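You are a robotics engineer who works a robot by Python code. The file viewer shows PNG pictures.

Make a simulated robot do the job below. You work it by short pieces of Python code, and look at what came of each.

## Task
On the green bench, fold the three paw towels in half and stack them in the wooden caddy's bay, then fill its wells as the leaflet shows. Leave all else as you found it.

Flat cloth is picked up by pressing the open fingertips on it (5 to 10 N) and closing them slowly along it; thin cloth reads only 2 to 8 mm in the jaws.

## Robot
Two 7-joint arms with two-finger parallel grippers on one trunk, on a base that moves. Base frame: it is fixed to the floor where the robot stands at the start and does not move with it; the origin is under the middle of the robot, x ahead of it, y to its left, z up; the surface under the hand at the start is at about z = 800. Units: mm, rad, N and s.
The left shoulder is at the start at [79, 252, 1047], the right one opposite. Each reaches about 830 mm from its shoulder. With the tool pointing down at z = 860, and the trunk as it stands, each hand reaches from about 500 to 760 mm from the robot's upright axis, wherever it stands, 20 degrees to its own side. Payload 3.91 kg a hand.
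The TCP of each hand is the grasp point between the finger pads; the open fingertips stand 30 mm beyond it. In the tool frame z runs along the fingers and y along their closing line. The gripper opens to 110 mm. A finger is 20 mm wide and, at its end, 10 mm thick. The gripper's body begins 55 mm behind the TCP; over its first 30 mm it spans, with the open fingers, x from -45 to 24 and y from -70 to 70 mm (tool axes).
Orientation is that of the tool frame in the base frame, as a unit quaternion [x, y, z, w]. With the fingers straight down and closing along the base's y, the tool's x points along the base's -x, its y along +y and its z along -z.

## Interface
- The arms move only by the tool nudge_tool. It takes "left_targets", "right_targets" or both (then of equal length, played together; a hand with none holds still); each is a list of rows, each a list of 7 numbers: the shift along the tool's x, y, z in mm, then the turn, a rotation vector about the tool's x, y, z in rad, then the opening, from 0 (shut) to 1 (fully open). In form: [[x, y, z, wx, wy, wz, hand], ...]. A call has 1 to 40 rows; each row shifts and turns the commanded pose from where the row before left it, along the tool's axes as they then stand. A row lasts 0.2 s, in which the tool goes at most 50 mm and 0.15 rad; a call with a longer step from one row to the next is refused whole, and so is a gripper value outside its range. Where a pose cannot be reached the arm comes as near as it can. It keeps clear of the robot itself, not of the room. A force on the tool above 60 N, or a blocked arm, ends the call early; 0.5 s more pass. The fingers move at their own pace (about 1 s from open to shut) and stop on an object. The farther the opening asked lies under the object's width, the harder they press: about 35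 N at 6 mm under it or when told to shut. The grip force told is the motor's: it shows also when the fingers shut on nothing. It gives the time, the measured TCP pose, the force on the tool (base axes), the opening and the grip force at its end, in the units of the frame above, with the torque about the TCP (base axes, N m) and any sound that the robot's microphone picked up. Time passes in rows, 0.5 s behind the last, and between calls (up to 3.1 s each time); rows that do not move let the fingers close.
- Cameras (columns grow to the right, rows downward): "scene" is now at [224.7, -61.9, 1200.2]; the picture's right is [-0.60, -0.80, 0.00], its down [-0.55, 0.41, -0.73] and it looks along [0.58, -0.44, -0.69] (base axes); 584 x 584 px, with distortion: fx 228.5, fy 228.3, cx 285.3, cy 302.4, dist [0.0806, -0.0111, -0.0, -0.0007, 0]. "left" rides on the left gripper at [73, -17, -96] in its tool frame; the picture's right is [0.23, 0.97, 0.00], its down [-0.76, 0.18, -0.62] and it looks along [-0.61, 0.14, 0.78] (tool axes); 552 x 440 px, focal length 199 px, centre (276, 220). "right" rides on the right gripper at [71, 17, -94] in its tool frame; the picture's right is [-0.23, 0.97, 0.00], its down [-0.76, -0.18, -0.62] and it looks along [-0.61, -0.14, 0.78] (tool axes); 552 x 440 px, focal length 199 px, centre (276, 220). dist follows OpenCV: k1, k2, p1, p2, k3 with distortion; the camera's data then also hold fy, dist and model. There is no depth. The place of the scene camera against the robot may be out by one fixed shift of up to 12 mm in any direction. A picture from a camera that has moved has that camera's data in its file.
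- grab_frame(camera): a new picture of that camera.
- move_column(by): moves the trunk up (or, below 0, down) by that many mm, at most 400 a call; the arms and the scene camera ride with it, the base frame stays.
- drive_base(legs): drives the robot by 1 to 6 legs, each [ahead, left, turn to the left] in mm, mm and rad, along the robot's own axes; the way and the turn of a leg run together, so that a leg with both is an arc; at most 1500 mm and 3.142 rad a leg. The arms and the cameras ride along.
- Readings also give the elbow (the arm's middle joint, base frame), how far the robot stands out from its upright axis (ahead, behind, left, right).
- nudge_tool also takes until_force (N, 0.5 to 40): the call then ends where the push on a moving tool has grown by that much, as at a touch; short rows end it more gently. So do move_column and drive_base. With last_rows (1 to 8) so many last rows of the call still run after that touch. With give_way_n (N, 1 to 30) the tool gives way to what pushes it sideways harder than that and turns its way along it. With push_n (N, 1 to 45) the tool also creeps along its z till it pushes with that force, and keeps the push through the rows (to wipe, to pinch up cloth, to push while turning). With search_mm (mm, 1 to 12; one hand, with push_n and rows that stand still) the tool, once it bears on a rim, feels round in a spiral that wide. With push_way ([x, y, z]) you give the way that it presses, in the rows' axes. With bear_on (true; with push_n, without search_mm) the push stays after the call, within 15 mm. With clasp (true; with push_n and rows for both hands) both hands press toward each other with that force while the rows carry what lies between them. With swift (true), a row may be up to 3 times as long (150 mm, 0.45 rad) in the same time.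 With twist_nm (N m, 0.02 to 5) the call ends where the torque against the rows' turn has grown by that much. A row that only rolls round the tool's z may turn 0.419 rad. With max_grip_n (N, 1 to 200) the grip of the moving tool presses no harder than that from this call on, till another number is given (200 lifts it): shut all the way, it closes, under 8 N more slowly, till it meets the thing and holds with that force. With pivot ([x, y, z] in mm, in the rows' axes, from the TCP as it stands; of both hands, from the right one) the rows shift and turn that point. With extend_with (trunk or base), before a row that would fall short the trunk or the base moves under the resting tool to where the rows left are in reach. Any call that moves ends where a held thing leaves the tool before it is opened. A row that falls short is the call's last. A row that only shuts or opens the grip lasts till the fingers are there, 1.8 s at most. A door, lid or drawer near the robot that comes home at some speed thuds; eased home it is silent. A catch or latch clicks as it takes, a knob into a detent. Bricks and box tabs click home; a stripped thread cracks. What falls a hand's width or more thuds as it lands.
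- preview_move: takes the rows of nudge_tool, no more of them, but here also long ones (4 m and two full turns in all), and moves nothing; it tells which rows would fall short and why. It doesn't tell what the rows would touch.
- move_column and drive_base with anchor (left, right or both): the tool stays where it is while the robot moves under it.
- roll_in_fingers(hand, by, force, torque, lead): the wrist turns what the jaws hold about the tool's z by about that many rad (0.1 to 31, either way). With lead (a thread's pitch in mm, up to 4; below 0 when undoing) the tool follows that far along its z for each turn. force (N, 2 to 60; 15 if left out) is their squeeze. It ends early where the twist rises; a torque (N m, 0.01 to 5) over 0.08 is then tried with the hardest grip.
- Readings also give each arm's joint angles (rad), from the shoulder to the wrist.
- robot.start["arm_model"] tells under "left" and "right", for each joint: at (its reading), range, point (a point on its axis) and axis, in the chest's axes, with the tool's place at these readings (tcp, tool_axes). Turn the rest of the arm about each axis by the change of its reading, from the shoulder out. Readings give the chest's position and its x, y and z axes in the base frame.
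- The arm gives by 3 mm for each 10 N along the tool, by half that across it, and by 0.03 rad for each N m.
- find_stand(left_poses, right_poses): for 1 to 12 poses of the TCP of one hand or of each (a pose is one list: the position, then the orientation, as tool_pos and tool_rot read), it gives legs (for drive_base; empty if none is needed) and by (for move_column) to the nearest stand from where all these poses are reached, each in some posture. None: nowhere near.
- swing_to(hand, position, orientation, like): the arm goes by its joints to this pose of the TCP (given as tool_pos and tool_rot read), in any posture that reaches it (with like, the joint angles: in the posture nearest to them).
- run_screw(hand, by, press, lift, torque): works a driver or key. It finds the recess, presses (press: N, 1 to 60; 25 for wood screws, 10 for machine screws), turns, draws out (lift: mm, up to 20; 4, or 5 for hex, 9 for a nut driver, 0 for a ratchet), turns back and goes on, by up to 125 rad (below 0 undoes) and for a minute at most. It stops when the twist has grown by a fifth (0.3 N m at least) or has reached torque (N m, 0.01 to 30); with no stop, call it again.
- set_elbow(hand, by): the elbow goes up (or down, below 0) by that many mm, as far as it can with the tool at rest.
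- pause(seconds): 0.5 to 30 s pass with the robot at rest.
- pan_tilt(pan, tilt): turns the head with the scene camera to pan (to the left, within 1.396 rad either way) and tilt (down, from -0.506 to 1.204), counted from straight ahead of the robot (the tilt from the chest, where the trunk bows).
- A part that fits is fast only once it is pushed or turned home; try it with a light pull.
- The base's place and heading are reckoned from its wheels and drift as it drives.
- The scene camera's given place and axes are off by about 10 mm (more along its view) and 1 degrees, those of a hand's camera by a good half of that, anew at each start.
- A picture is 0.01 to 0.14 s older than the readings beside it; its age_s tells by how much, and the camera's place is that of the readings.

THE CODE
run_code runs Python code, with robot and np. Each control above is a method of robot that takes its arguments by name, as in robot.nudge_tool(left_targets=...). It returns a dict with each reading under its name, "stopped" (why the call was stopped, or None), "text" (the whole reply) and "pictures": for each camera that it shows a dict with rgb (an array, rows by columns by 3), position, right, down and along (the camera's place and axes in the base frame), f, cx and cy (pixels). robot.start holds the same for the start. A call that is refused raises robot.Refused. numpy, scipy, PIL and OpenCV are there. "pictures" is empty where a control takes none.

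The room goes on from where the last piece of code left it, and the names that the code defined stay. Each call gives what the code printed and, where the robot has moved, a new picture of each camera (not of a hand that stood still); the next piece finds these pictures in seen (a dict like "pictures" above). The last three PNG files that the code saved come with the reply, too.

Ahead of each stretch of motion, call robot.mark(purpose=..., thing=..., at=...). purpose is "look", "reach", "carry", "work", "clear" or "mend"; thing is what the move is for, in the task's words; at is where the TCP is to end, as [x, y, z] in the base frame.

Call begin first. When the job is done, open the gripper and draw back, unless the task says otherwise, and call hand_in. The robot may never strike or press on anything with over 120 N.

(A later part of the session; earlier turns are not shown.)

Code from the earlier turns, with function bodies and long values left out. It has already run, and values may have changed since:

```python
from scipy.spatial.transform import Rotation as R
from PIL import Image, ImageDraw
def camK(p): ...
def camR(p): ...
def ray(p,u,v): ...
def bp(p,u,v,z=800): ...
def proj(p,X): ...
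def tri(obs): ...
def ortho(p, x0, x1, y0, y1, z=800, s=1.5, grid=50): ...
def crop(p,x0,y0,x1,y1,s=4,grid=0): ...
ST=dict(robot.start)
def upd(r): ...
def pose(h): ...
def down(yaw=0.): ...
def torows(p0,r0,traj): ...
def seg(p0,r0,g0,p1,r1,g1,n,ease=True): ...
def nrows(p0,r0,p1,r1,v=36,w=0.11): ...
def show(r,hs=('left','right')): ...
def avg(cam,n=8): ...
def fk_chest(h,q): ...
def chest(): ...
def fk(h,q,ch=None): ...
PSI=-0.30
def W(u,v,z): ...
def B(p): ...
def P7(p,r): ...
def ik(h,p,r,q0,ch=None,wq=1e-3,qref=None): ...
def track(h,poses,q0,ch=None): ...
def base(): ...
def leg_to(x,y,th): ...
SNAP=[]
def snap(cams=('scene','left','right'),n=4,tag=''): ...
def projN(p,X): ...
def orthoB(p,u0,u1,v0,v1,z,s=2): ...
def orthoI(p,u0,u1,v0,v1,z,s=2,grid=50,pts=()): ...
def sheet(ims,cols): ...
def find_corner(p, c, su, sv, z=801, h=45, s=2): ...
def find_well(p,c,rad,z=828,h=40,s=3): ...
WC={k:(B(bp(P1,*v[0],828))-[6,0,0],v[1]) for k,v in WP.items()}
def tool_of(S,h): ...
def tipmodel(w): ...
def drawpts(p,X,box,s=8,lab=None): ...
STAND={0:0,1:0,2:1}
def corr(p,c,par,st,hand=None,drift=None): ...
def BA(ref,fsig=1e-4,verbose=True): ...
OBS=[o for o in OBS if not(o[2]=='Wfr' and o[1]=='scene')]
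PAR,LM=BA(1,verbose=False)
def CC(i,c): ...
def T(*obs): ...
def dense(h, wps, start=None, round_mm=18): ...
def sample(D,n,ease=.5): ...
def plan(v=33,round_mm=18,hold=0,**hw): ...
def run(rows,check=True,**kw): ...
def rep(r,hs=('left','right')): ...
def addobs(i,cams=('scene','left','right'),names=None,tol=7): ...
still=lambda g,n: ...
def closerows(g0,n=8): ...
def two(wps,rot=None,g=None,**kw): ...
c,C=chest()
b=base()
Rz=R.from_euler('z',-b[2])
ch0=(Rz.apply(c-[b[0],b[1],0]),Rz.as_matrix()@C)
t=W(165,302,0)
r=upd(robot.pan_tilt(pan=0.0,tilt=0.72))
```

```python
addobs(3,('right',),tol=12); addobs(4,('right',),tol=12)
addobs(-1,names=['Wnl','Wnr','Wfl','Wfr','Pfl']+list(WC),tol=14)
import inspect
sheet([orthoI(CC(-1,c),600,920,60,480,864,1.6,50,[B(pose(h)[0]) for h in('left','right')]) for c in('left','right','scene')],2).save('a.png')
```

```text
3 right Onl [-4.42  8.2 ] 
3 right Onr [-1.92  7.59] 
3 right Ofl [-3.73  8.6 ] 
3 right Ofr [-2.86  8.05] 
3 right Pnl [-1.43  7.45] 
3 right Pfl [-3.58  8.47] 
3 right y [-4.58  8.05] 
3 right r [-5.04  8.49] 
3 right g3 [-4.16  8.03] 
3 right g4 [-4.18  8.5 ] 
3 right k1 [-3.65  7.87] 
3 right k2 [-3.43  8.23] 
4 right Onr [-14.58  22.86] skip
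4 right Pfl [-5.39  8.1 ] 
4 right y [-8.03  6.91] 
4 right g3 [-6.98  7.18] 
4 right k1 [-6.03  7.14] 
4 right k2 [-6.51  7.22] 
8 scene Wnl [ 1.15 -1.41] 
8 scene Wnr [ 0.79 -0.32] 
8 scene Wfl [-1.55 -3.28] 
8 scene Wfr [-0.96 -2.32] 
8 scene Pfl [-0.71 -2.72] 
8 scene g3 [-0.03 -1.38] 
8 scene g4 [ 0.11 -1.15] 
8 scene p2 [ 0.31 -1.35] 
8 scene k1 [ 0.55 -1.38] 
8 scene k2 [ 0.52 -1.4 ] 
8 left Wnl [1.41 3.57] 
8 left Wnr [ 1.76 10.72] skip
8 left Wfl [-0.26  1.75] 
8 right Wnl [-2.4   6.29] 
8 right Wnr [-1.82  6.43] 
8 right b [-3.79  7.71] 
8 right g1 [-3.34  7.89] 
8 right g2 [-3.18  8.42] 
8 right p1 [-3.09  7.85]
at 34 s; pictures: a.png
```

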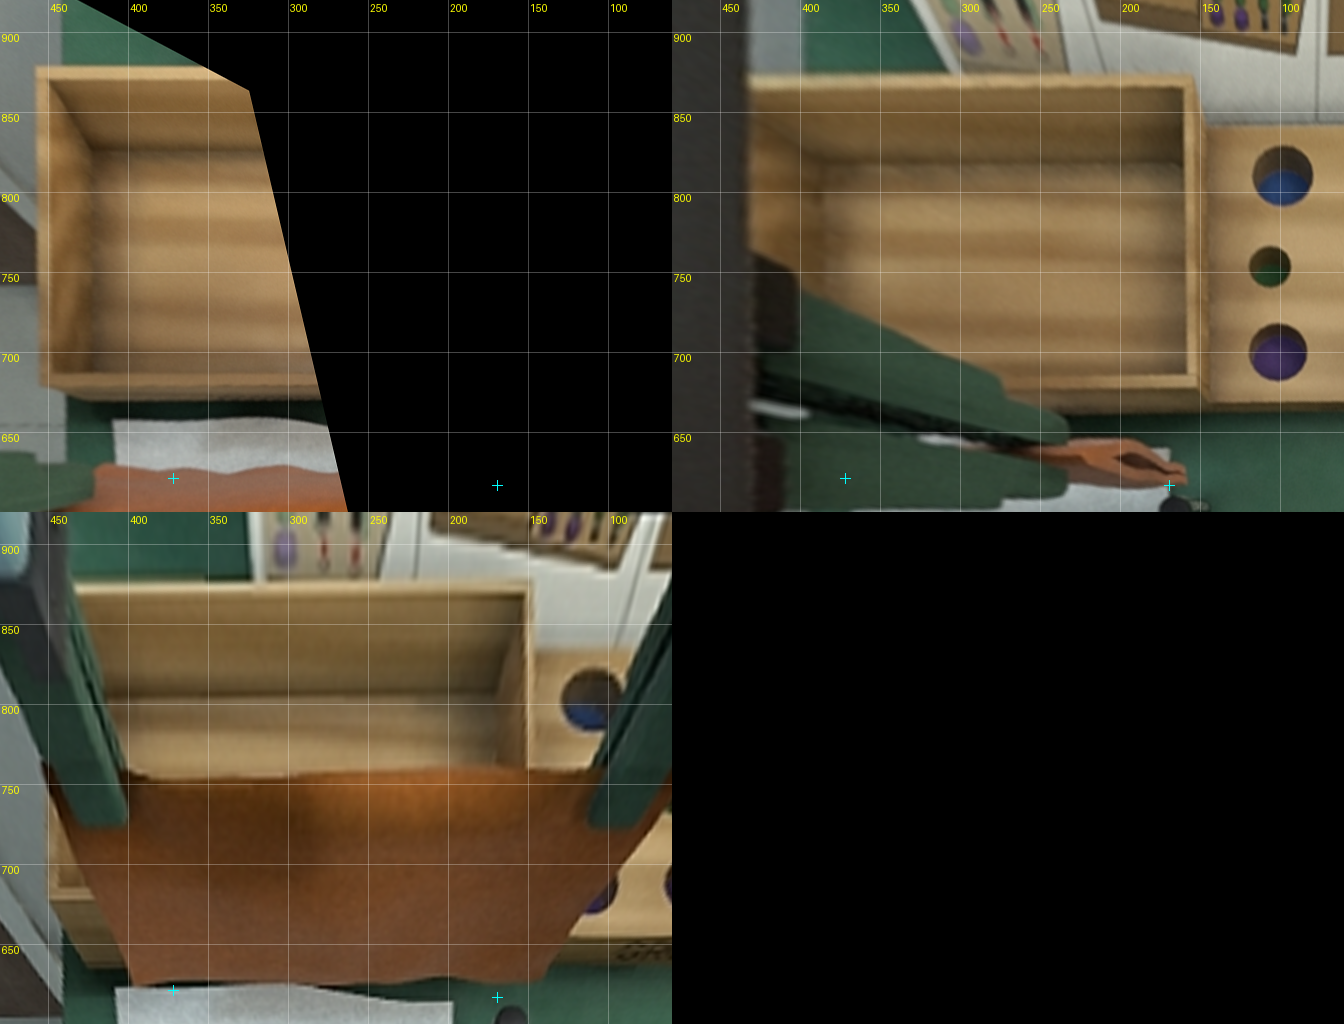

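```python
RT=down(PSI+np.pi/2+0.005)
def lay(vl,vr,ul,ur,zend,v=17):
    prof=[(-175,1003),(-155,958),(-100,925),(-45,zend+22),(-20,zend+7),(0,zend)]
    return plan(left=[(W(ul+a,vl,z),RT,None) for a,z in prof],right=[(W(ur+a,vr,z-1.2),RT,None) for a,z in prof],v=v,round_mm=14)
rows=lay(404,202,820,816,848); print(len(rows['left_targets']))
r=run(rows)
S=snap(tag='laid orange'); STAND[len(SNAP)-1]=2
```

```text
17
t 37.6 stopped: None {}
  left [819.09 403.69 849.  ] z-axis [0.0, 0.0, -1.0] F [-0.4  -2.43  1.8 ] M [-0.09  0.12 -0.03] w 4.3 g 35.4
  right [815.37 202.5  847.9 ] z-axis [-0.001, 0.006, -1.0] F [-1.4  2.5  3.2] M [ 0.09  0.05 -0.02] w 4.3 g 34.7
at 38 s; pictures: scene, right, left
```

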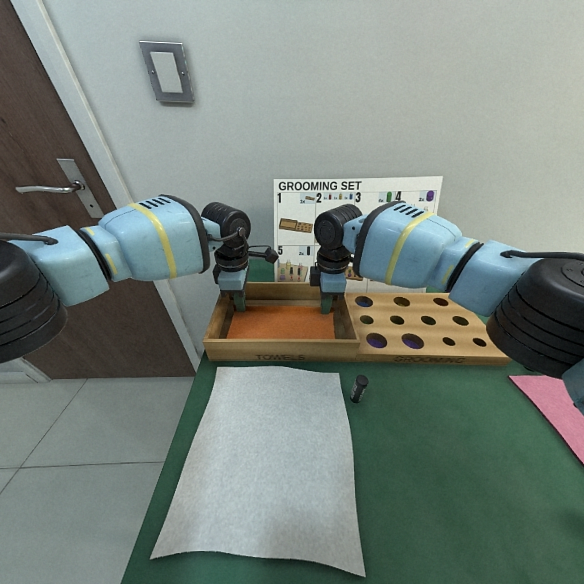

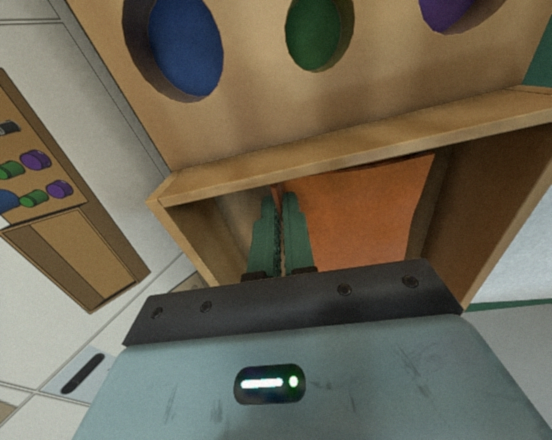

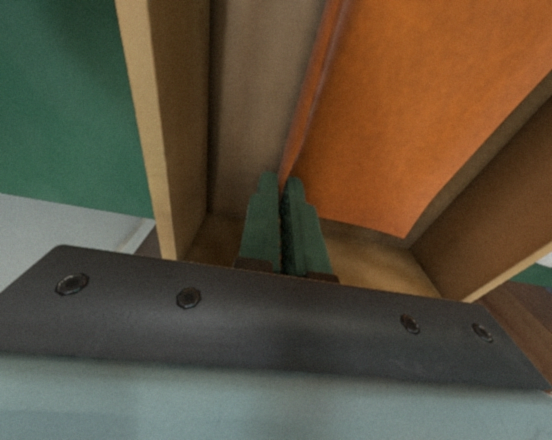

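```python
sheet([orthoI(CC(-1,c),660,900,130,470,814,2,25,[B(pose(h)[0]) for h in('left','right')]) for c in('left','right','scene')],2).save('a.png')
```

```text
at 38 s; pictures: a.png
```

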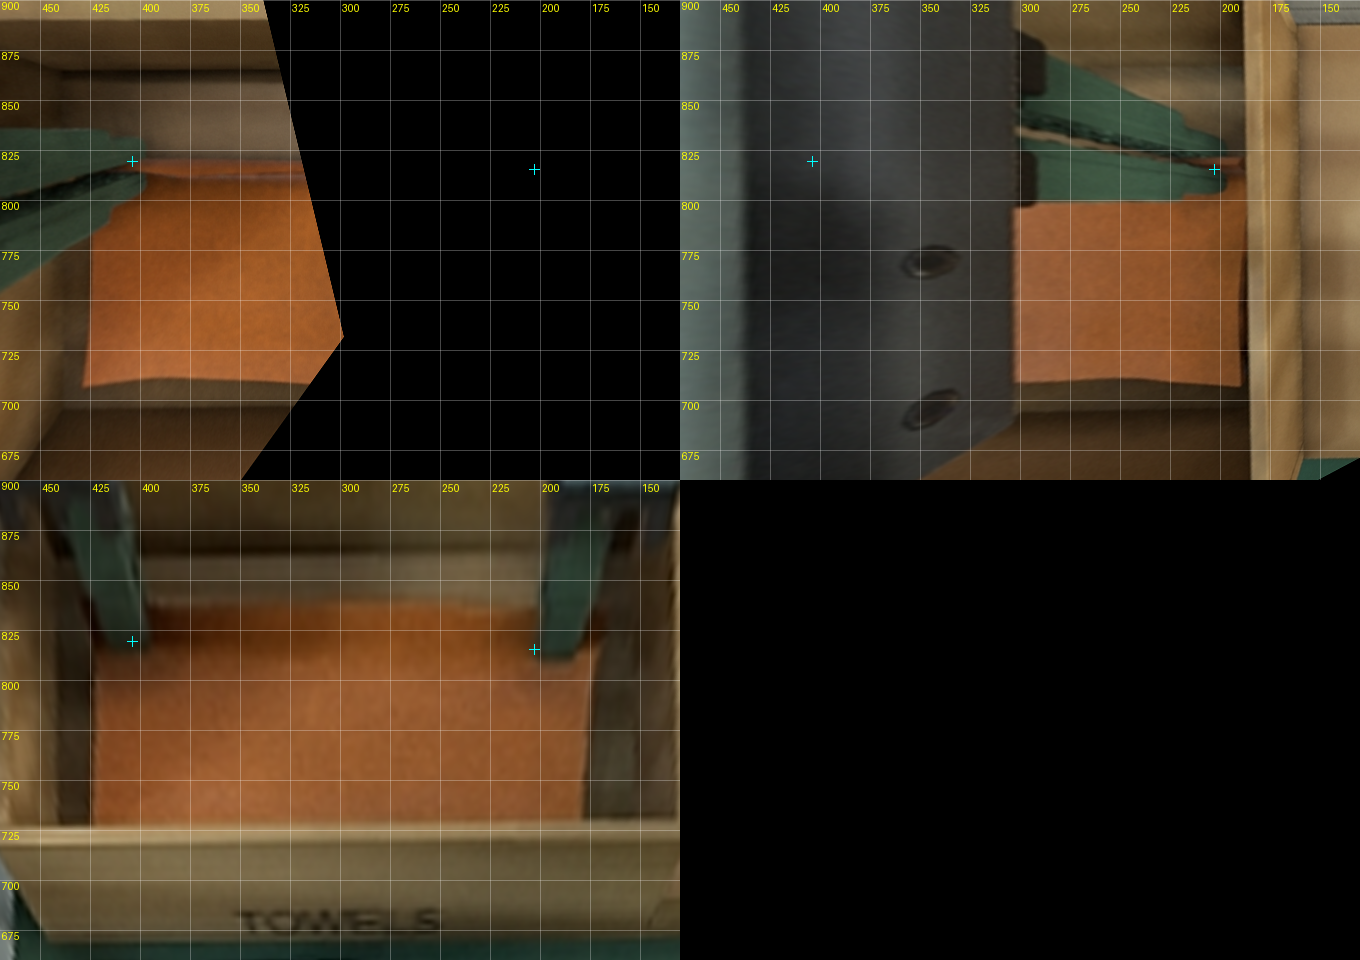

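```python
def release_towel():
    rows={}
    for h in('left','right'):
        p,r_=pose(h); b=B(p)
        tr=[(W(b[0]+a,b[1],b[2]+z),RT,g) for a,z,g in((1,3,0),(3,4,.10),(8,4,.2),(10,4,.2),(11,5,.2),(12,12,.2),(12,28,.2),(10,52,.2),(0,76,.25),(-20,92,.3),(-40,98,.3))]
        rows[h+'_targets']=torows(p,r_,tr)
    return rows
robot.mark(purpose='clear',thing='orange paw towel',at=list(W(778,302,946)))
r=run(release_towel())
S=snap(tag='released orange'); STAND[len(SNAP)-1]=2
sheet([orthoI(CC(-1,c),660,900,130,470,814,2,25,[B(pose(h)[0]) for h in('left','right')]) for c in('left','right','scene')],2).save('a.png')
```

```text
t 40.4 stopped: None {}
  left [780.04 404.38 945.9 ] z-axis [0.003, 0.0, -1.0] F [-0.07 -0.13 -0.2 ] M [ 0.02 -0.02  0.  ] w 33.1 g 0.0
  right [775.97 202.67 944.9 ] z-axis [0.004, -0.008, -1.0] F [ 0.06 -0.19 -0.1 ] M [0.02 0.01 0.  ] w 33.1 g 0.1
at 40 s; pictures: scene, right, left, a.png
```

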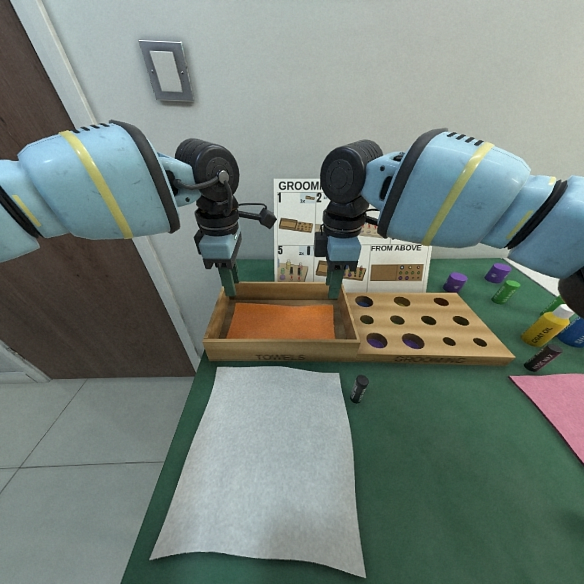

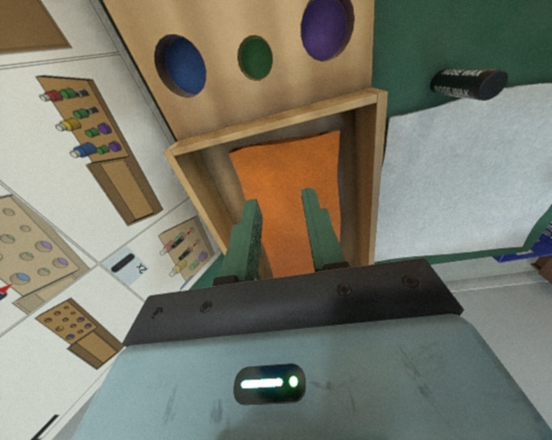

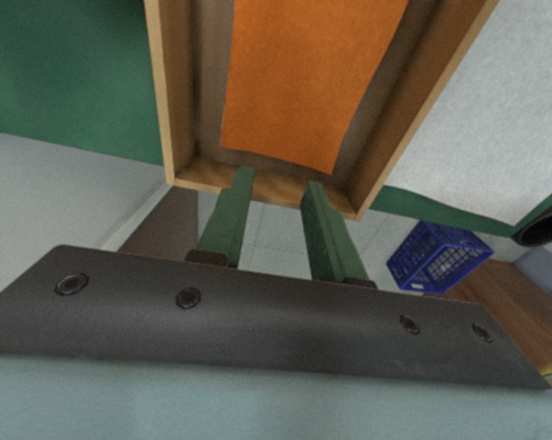

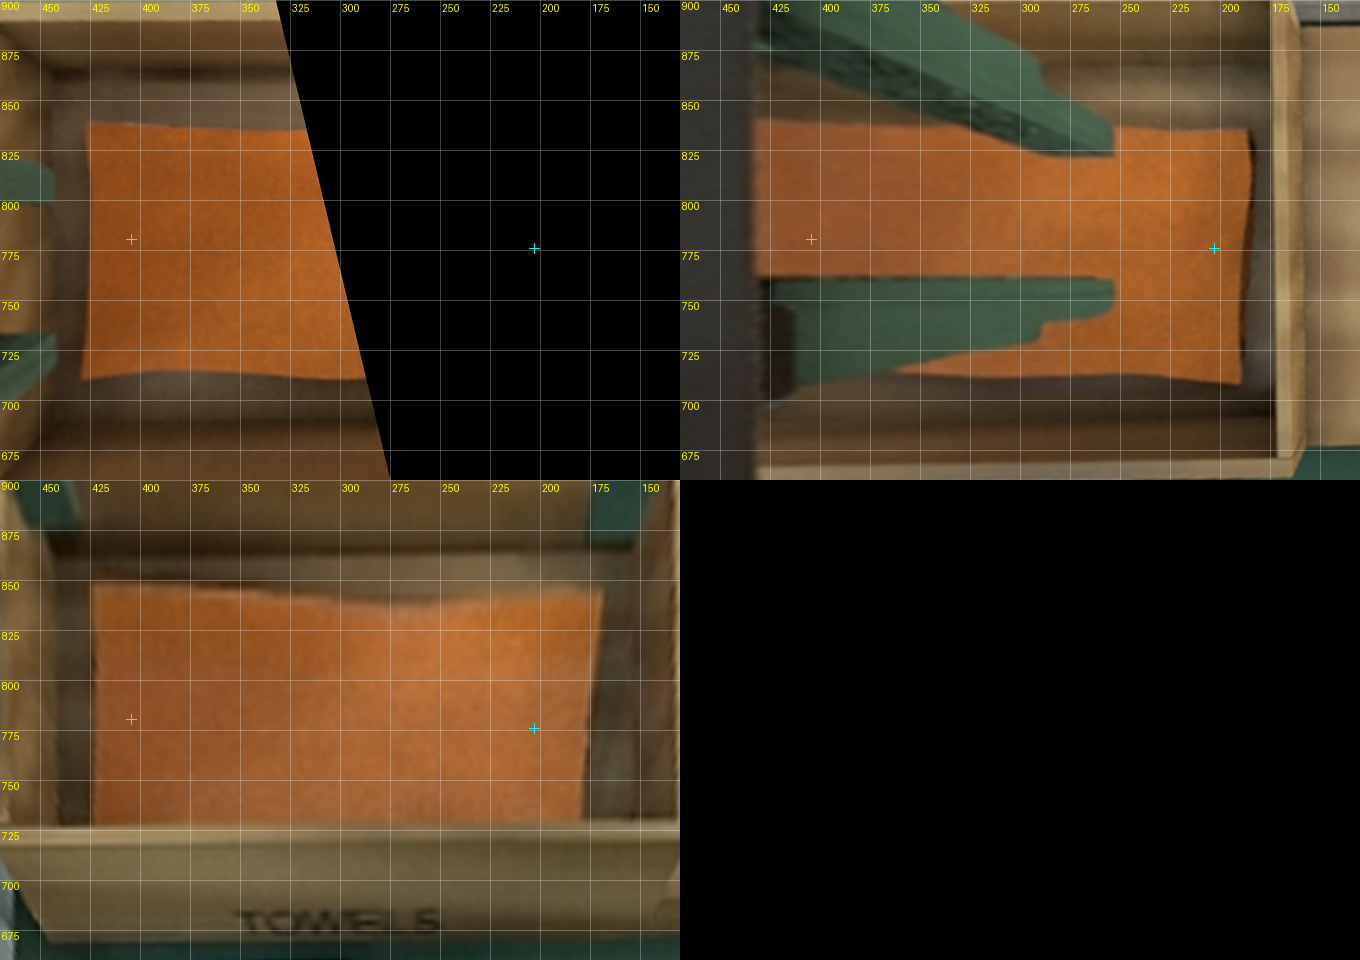

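```python
OBS=[o for o in OBS if not (o[:3]==(8,'left','Wnr'))]
import re
src=None
PARold,LMold=PAR,LM
PAR2,LM2=BA(1)
sheet([orthoI(CC(i,c),380,700,140,470,803,2,25) for i,c in((8,'scene'),(8,'right'))],2).save('a.png')
RW=down(PSI+np.pi/2-0.045)
rows=plan(left=[(W(640,412,935),RW,.4),(W(560,416,900),RW,.4),(W(538,417,875),RW,.4),(W(538,417,850),RW,.4)],right=[(W(632,210,935),RW,.4),(W(548,214,900),RW,.4),(W(525,215,875),RW,.4),(W(525,215,850),RW,.4)])
print(robot.preview_move(**rows)['text'])
```

```text
cost 67.76669009855473 rms 0.982107970125246
  out (0, 'left', 'Wfr') [-13.96  -5.69]
scene [ -7.93   5.31 -25.93] [-5.38 -9.79 -8.51 -0.  ]
left [-0.92  1.21 16.06] [-1.81 -0.93 -5.49  0.  ]
right [ -2.88  -7.25 -13.48] [  1.22 -10.26   0.9   -0.  ]
shift [11.18 -0.67 -2.38] [('table', array([803.29])), ('block', array([826.78])), ('rim', array([865.]))]
(0, 'left') [ 0.96  5.21 -0.41] [ 2.14 -1.01  1.33]
(0, 'right') [-0.7   2.36  0.82] [ 1.13 -1.89  2.33]
(1, 'left') [-0.94  1.49 -0.95] [-0.99  0.88  0.15]
(2, 'left') [-1.72  0.88 -1.09] [-2.17  2.03 -0.07]
(2, 'right') [-0.3   0.56  0.18] [-0.02 -1.53  2.81]
(3, 'right') [ 0.14 -3.    0.44] [-2.32 -0.64 -2.2 ]
(4, 'left') [-1.16  0.89 -0.38] [ 0.58  1.6  -1.13]
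(4, 'right') [ 1.17 -3.76  0.86] [-0.81 -0.26 -3.34]
(8, 'left') [-1.08 -0.4   0.3 ] [-0.23  1.03  1.16]
(8, 'right') [-0.03 -3.69  0.3 ] [-1.03  0.05 -2.16]
('d', 0) [-1.02 -2.58] 1.4445625752274613
('d', 1) [0. 0.] -2.4602737452686896e-08
('d', 2) [-0.26 -0.32] 2.385089174190776
every row is in reach
at 40 s; pictures: scene, a.png
```

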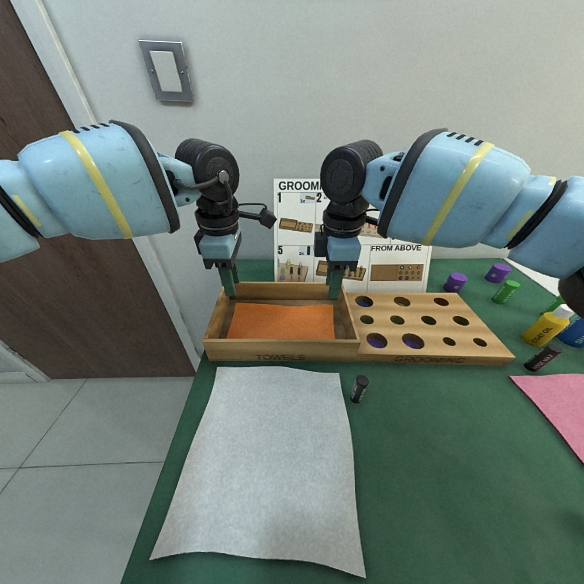

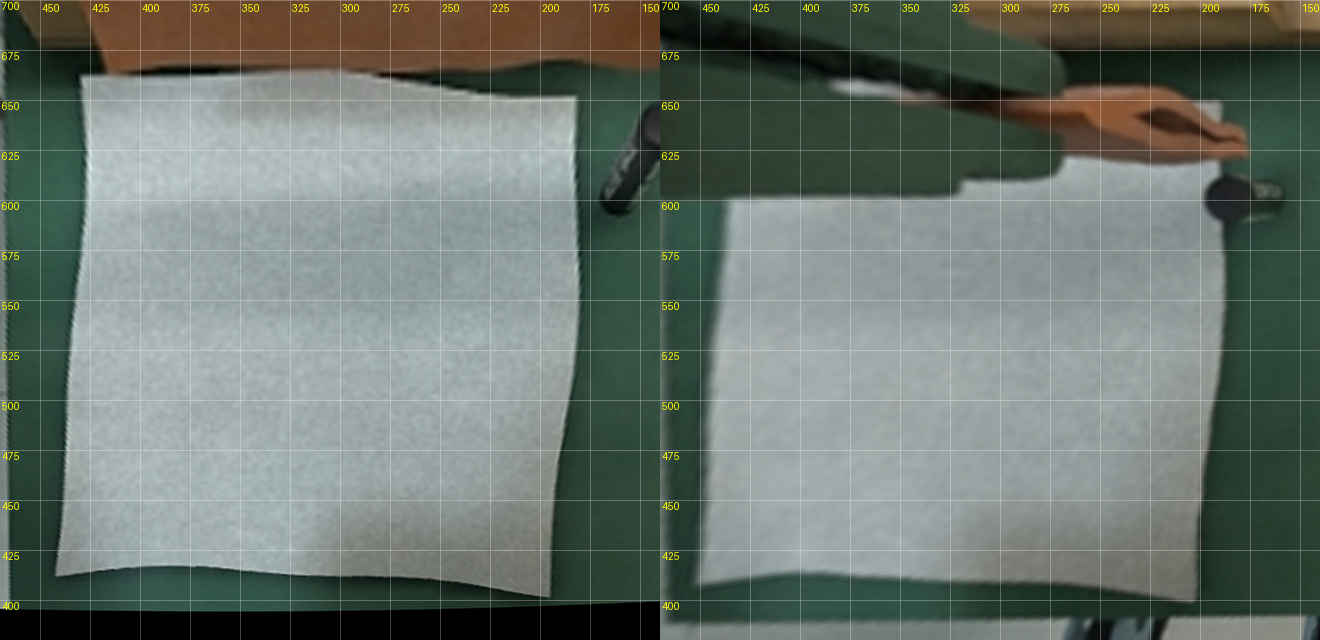

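```python
robot.mark(purpose='reach',thing='white paw towel',at=list(W(530,312,832)))
rows=plan(left=[(W(640,411,935),RW,.4),(W(560,414,900),RW,.4),(W(537,414.5,875),RW,.4),(W(537,414.5,848),RW,.4)],right=[(W(632,208,935),RW,.4),(W(546,211,900),RW,.4),(W(522.5,211,875),RW,.4),(W(522.5,211,848),RW,.4)])
r=run(rows); S=snap(tag='pre white'); STAND[len(SNAP)-1]=2
sheet([orthoI(CC(-1,c),380,700,140,470,803,2,25,[B(pose(h)[0]) for h in('left','right')]) for c in('left','right')],2).save('a.png')
```

```text
t 42.8 stopped: None {}
  left [536.17 414.78 847.9 ] z-axis [0.0, 0.0, -1.0] F [-0.19 -0.06  0.  ] M [-0.   -0.02  0.  ] w 44.9 g 0.1
  right [521.91 211.17 848.4 ] z-axis [-0.004, 0.001, -1.0] F [-0.07 -0.13  0.3 ] M [ 0.02 -0.02  0.01] w 44.1 g 0.2
at 43 s; pictures: scene, right, left, a.png
```

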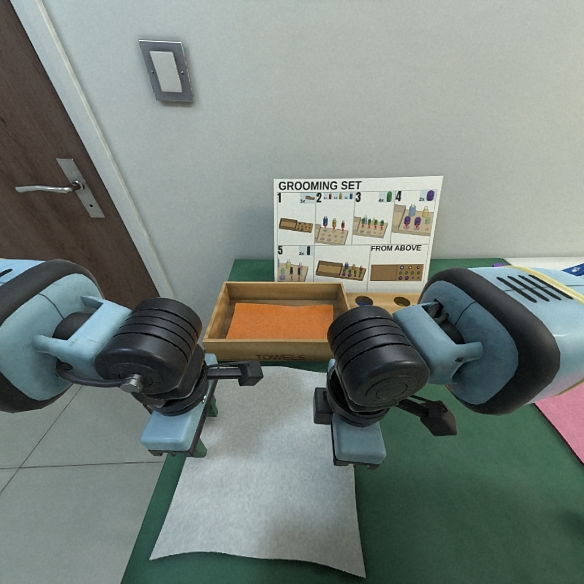

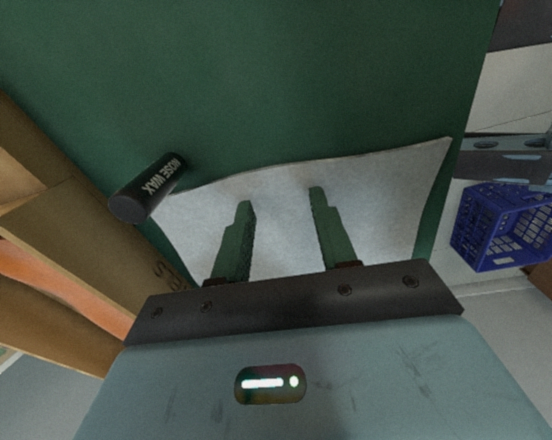

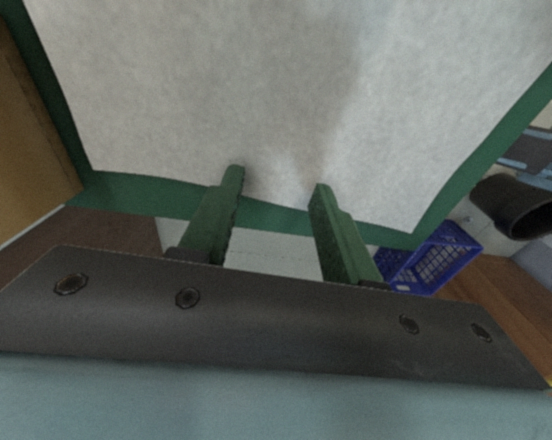

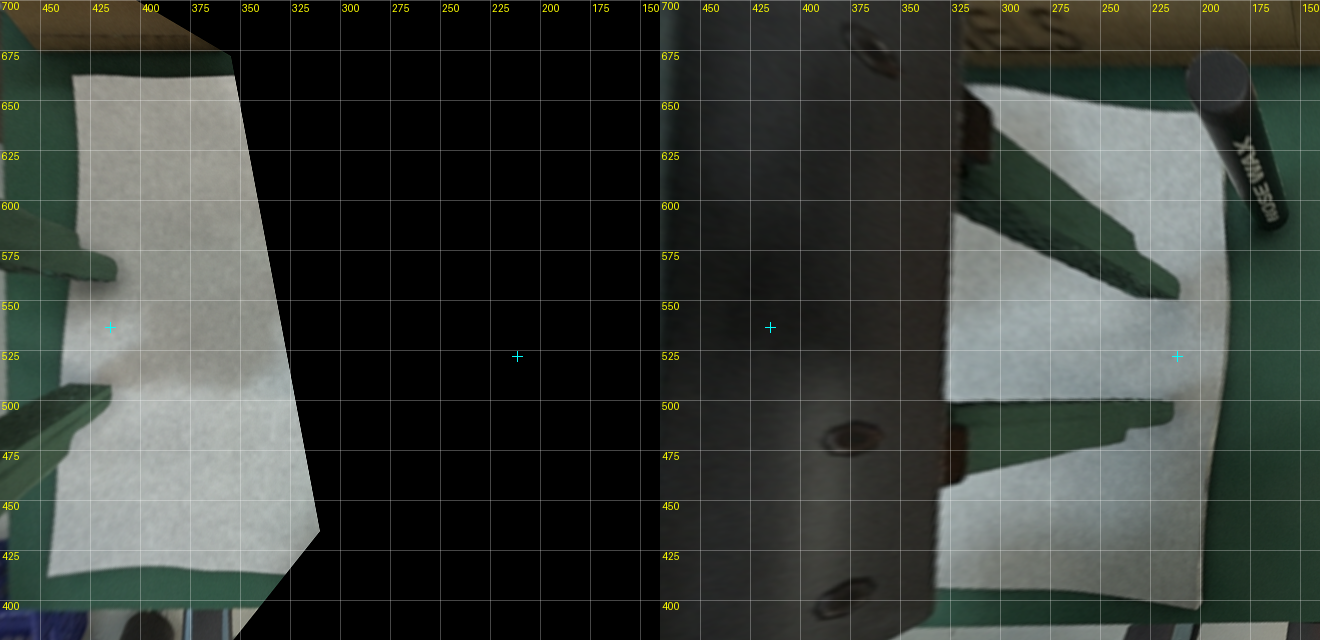

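```python
def pinch(L,Rr,rot):
    rows=plan(v=6,left=[(W(*L,840),rot,None),(W(*L,829),rot,None)],right=[(W(*Rr,840),rot,None),(W(*Rr,828),rot,None)],round_mm=4)
    run(rows,until_force=3)
    rw=still(.4,4)+closerows(.4)
    r=run(dict(left_targets=rw,right_targets=rw),check=False,push_n=7)
    for _ in range(3):
        if not r['stopped'] or 'left the tool' not in r['stopped']: break
        g=min(ST['left_width'],ST['right_width'])/110
        rw=still(g,2)+[[0,0,0,0,0,0,x] for x in np.linspace(g,0,max(2,int(g/.055)+1))[1:]]+still(0,1)
        r=run(dict(left_targets=rw,right_targets=rw),check=False,push_n=7)
    return r
r=pinch((536.5,415.5),(520,210),RW)
S=snap(tag='pinched white'); STAND[len(SNAP)-1]=2
sheet([orthoI(CC(-1,c),380,700,140,470,803,2,25,[B(pose(h)[0]) for h in('left','right')]) for c in('left','right')],2).save('a.png')
```

```text
t 44.4 stopped: stopped in row 4 (left hand): the force on the tool changed by as much as was asked; the commanded pose now lies on the row's line, as far along as the tool got {}
  left [536.03 415.57 833.7 ] z-axis [0.0, 0.0, -1.0] F [ 0.22 -0.04  1.8 ] M [0.02 0.01 0.  ] w 42.1 g 0.8
  right [520.52 209.9  833.1 ] z-axis [0.004, 0.002, -1.0] F [ 0.43 -0.39  2.1 ] M [ 0.04 -0.02  0.01] w 44.1 g 0.0
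t 46.3 stopped: stopped in row 6 (left hand): the held thing left the tool; the commanded pose is now the measured one {}
  left [536.38 415.47 833.5 ] z-axis [0.0, 0.0, -1.0] F [-0.54  0.04  2.4 ] M [0.02 0.01 0.  ] w 36.7 g 0.7
  right [520.3  209.94 832.9 ] z-axis [0.001, 0.002, -1.0] F [-0.04 -0.22  2.1 ] M [0.03 0.02 0.01] w 38.6 g 0.0
t 54.2 stopped: None {}
  left [536.3  415.03 833.1 ] z-axis [0.004, -0.001, -1.0] F [0.71 0.74 6.7 ] M [-0.   -0.02  0.  ] w 6.6 g 8.2
  right [519.71 210.49 831.7 ] z-axis [0.004, 0.002, -1.0] F [-2.01 -0.94  7.4 ] M [ 0.01  0.03 -0.03] w 4.3 g 34.5
at 54 s; pictures: scene, right, left, a.png
```

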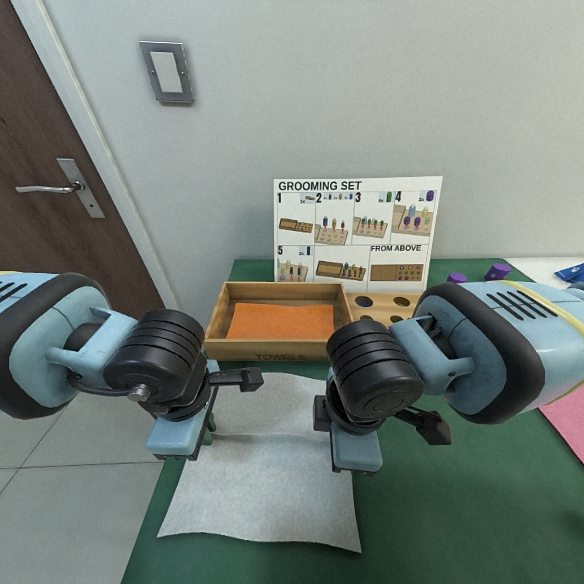

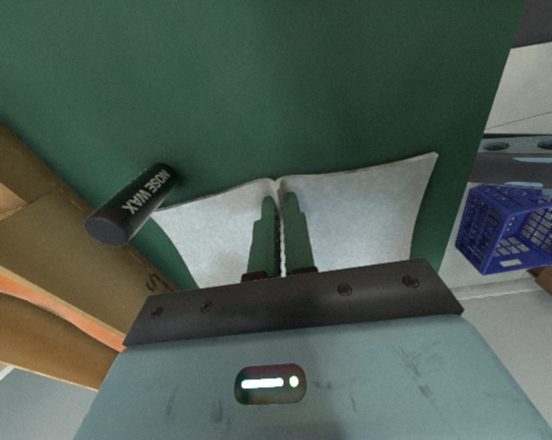

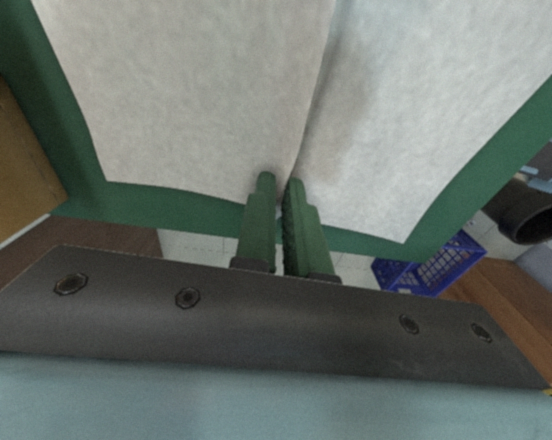

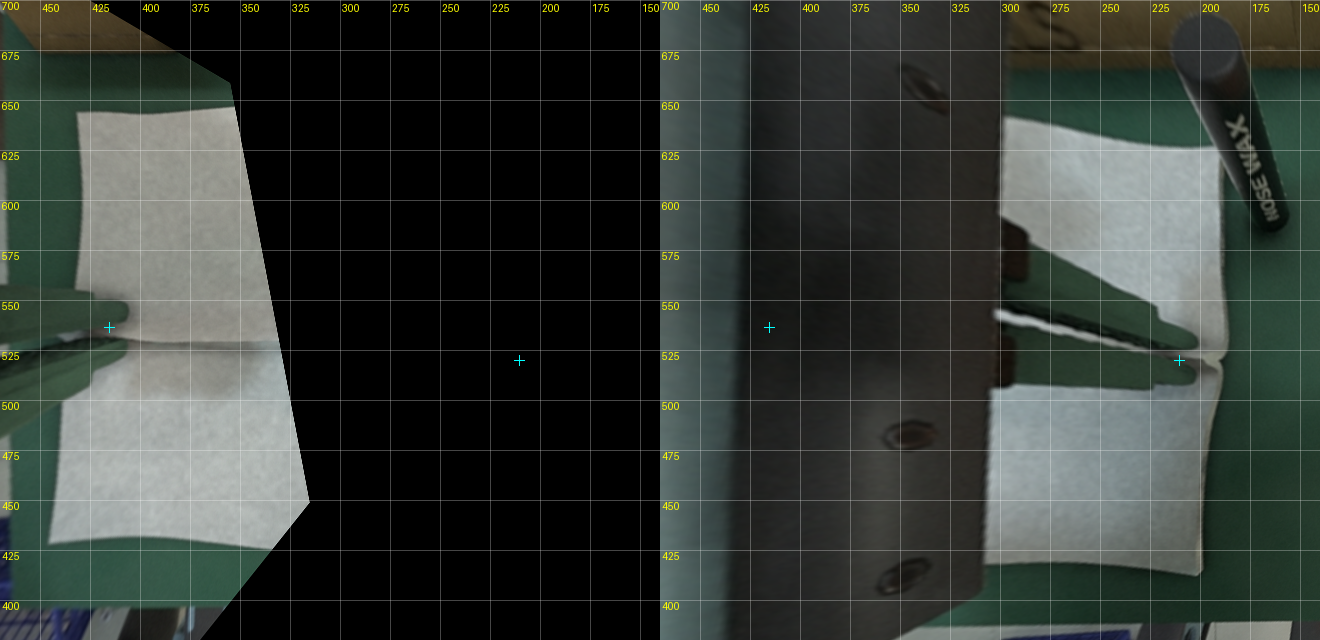

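```python
pl,pr=B(pose('left')[0]),B(pose('right')[0])
robot.mark(purpose='work',thing='white paw towel (fold in half by lifting its middle line)',at=list(W(590,305,1012)))
rows=plan(v=19,left=[(W(pl[0],pl[1],950),RW,0),(W(555,411,998),RT,0),(W(592,406,1012),RT,0)],right=[(W(pr[0],pr[1],949),RW,0),(W(546,207,997),RT,0),(W(588,201.5,1011),RT,0)])
r=run(rows); S=snap(tag='lifted white'); STAND[len(SNAP)-1]=2
```

```text
t 57.1 stopped: None {}
  left [ 592.77  406.43 1008.6 ] z-axis [-0.007, 0.0, -1.0] F [-0.05 -0.85 -0.2 ] M [-0.07 -0.01 -0.01] w 5.9 g 6.7
  right [ 588.74  200.85 1009.2 ] z-axis [-0.002, 0.004, -1.0] F [-0.2   0.98 -0.1 ] M [ 0.04 -0.05 -0.06] w 4.3 g 34.7
at 58 s; pictures: scene, right, left
```

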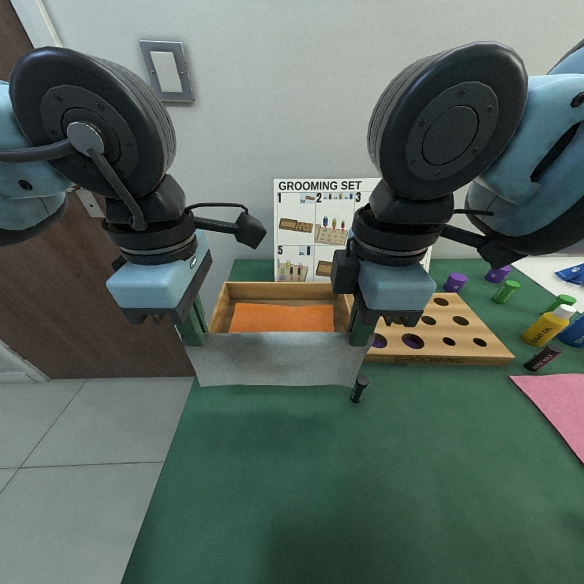

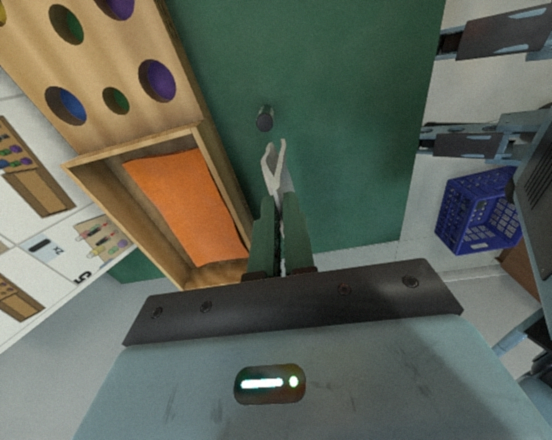

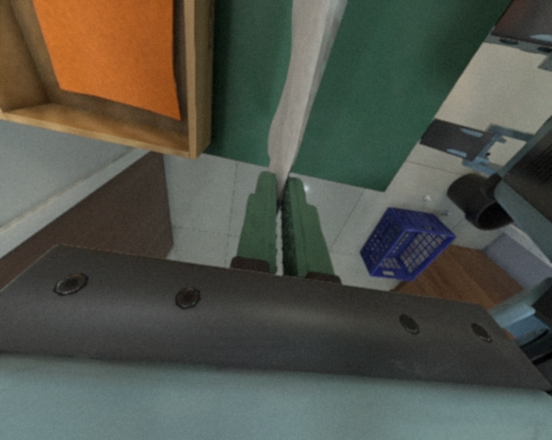

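```python
robot.mark(purpose='carry',thing='white paw towel to the bay',at=list(W(818,303,856)))
r=run(lay(404.5,202,820,816,856))
S=snap(tag='laid white'); STAND[len(SNAP)-1]=2
sheet([orthoI(CC(-1,c),660,900,130,470,820,2,25,[B(pose(h)[0]) for h in('left','right')]) for c in('left','right')],2).save('a.png')
```

```text
t 61.9 stopped: None {}
  left [820.1  403.79 857.2 ] z-axis [-0.002, -0.006, -1.0] F [-0.75 -2.64  0.5 ] M [-0.09 -0.03  0.  ] w 5.9 g 5.8
  right [815.3  202.06 855.4 ] z-axis [-0.002, -0.003, -1.0] F [-1.08  2.49  2.4 ] M [ 0.09  0.06 -0.05] w 4.3 g 35.1
at 62 s; pictures: scene, right, left, a.png
```

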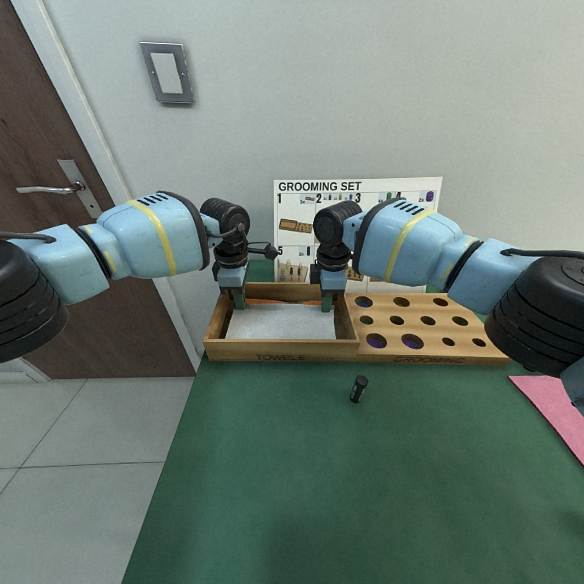

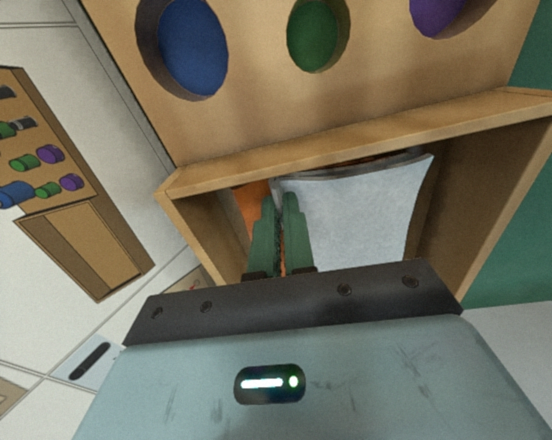

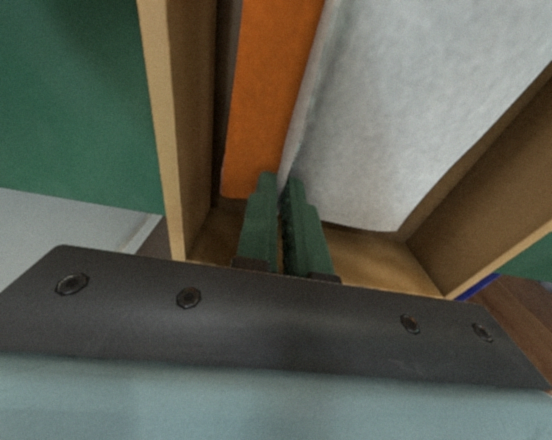

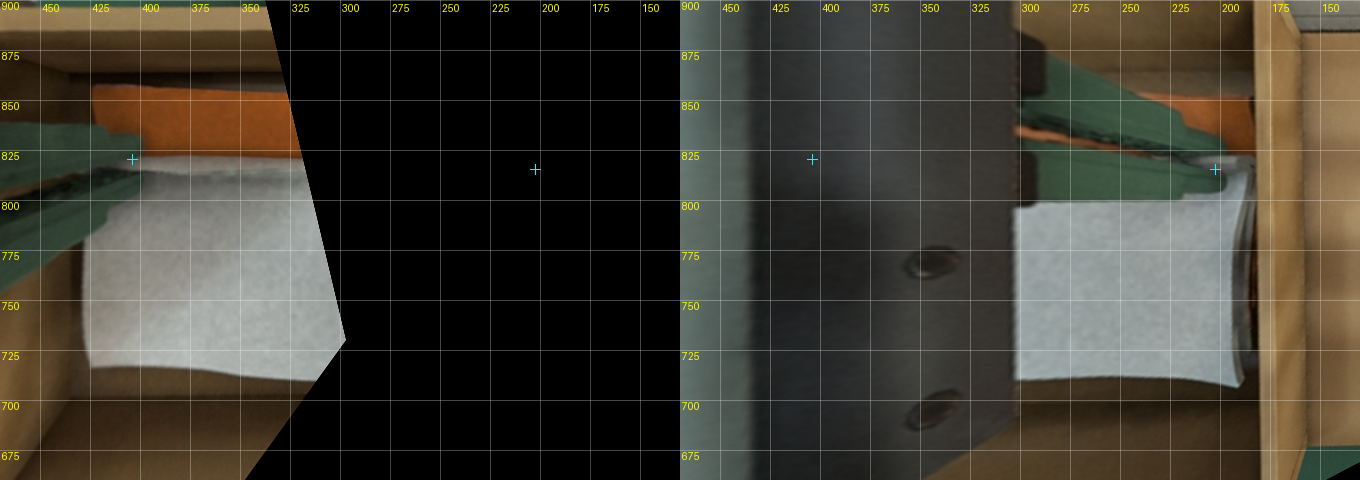

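```python
def bright(im,g=1.5):
    a=np.array(im).astype('f4')/255; return Image.fromarray((255*a**(1/g)).astype('u1'))
S=SNAP[-1]
sheet([bright(crop(S['right'],220,120,460,280,5.5)),bright(crop(S['left'],200,120,440,280,5.5))],1).save('a.png')
bright(crop(S['scene'],195,270,375,370,7)).save('b.png')
```

```text
at 62 s; pictures: a.png, b.png
```

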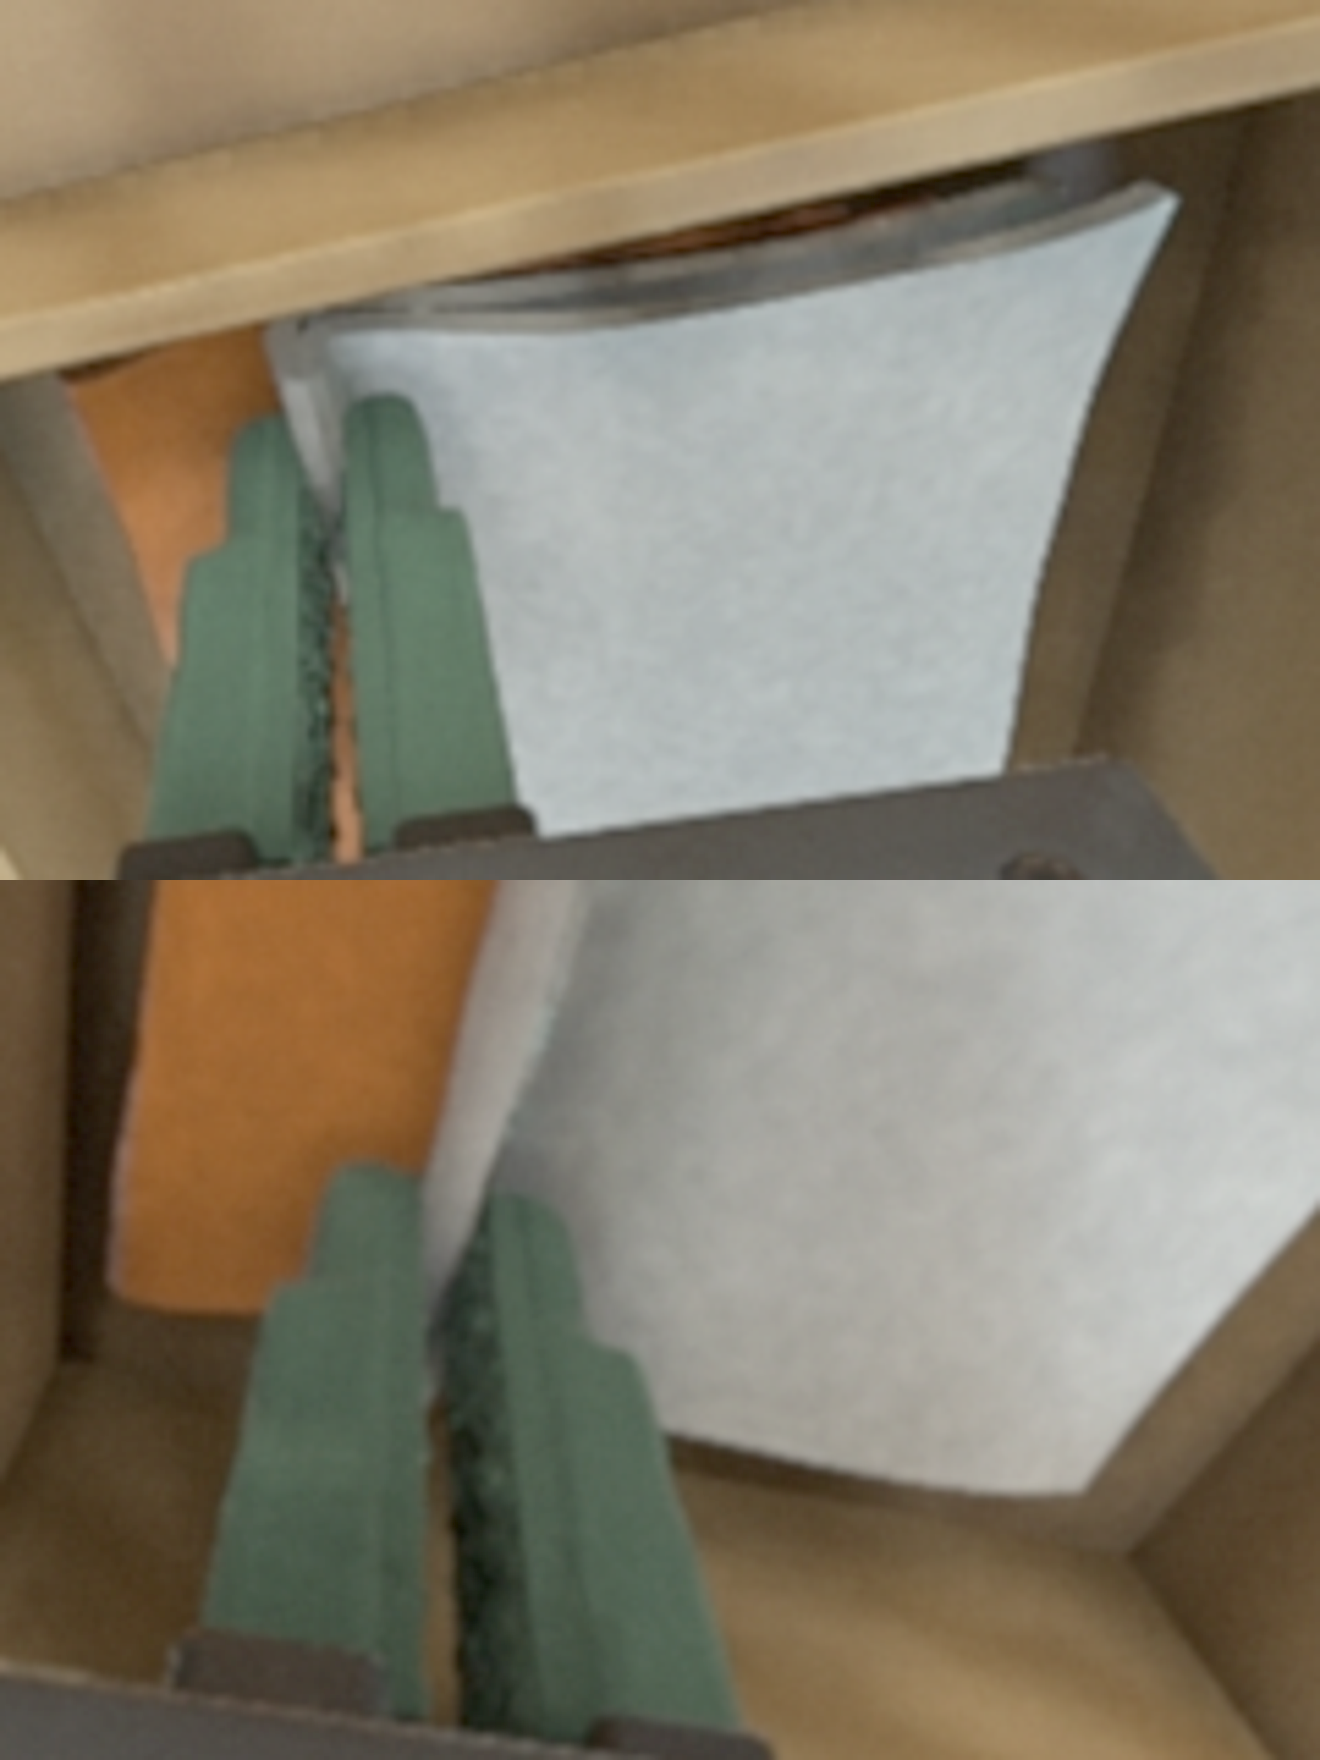

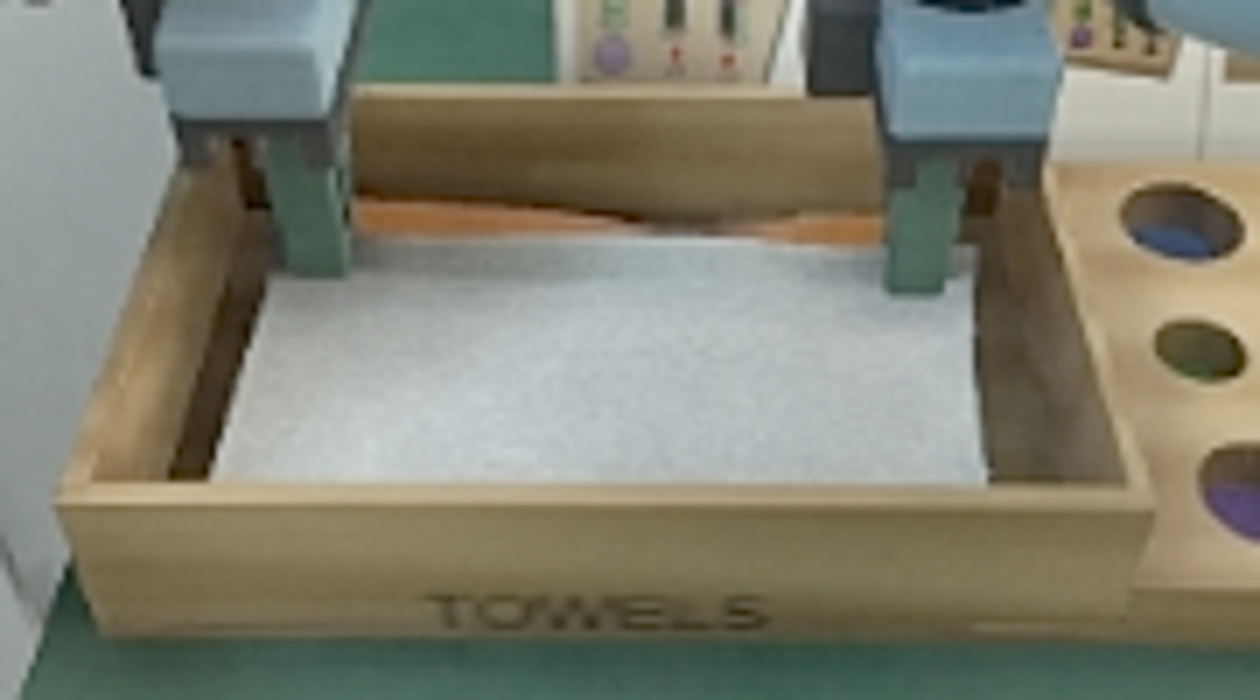

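```python
robot.mark(purpose='mend',thing='white paw towel (line it up with the orange one)',at=list(W(830,303,859)))
prof=[(802,889),(779,924),(787,924),(804,902),(820,880),(832,860)]
rows=plan(v=15,round_mm=6,left=[(W(u,403.5,z),RT,None) for u,z in prof],right=[(W(u-3,202.5,z-.5),RT,None) for u,z in prof])
r=run(rows)
S=snap(tag='relaid white'); STAND[len(SNAP)-1]=2
sheet([orthoI(CC(-1,c),660,900,130,470,820,2,25,[B(pose(h)[0]) for h in('left','right')]) for c in('left','right')],2).save('a.png')
sheet([bright(crop(S['right'],220,120,460,280,5.5)),bright(crop(S['left'],200,120,440,280,5.5))],1).save('b.png')
```

```text
t 64.8 stopped: None {}
  left [832.11 403.21 859.4 ] z-axis [0.004, 0.009, -1.0] F [-0.42 -2.02  0.5 ] M [-0.06 -0.01  0.  ] w 5.9 g 5.7
  right [830.2  202.28 858.4 ] z-axis [0.001, 0.002, -1.0] F [-0.62  2.01  1.2 ] M [ 0.06  0.01 -0.04] w 4.3 g 35.1
at 65 s; pictures: scene, right, left, a.png, b.png
```

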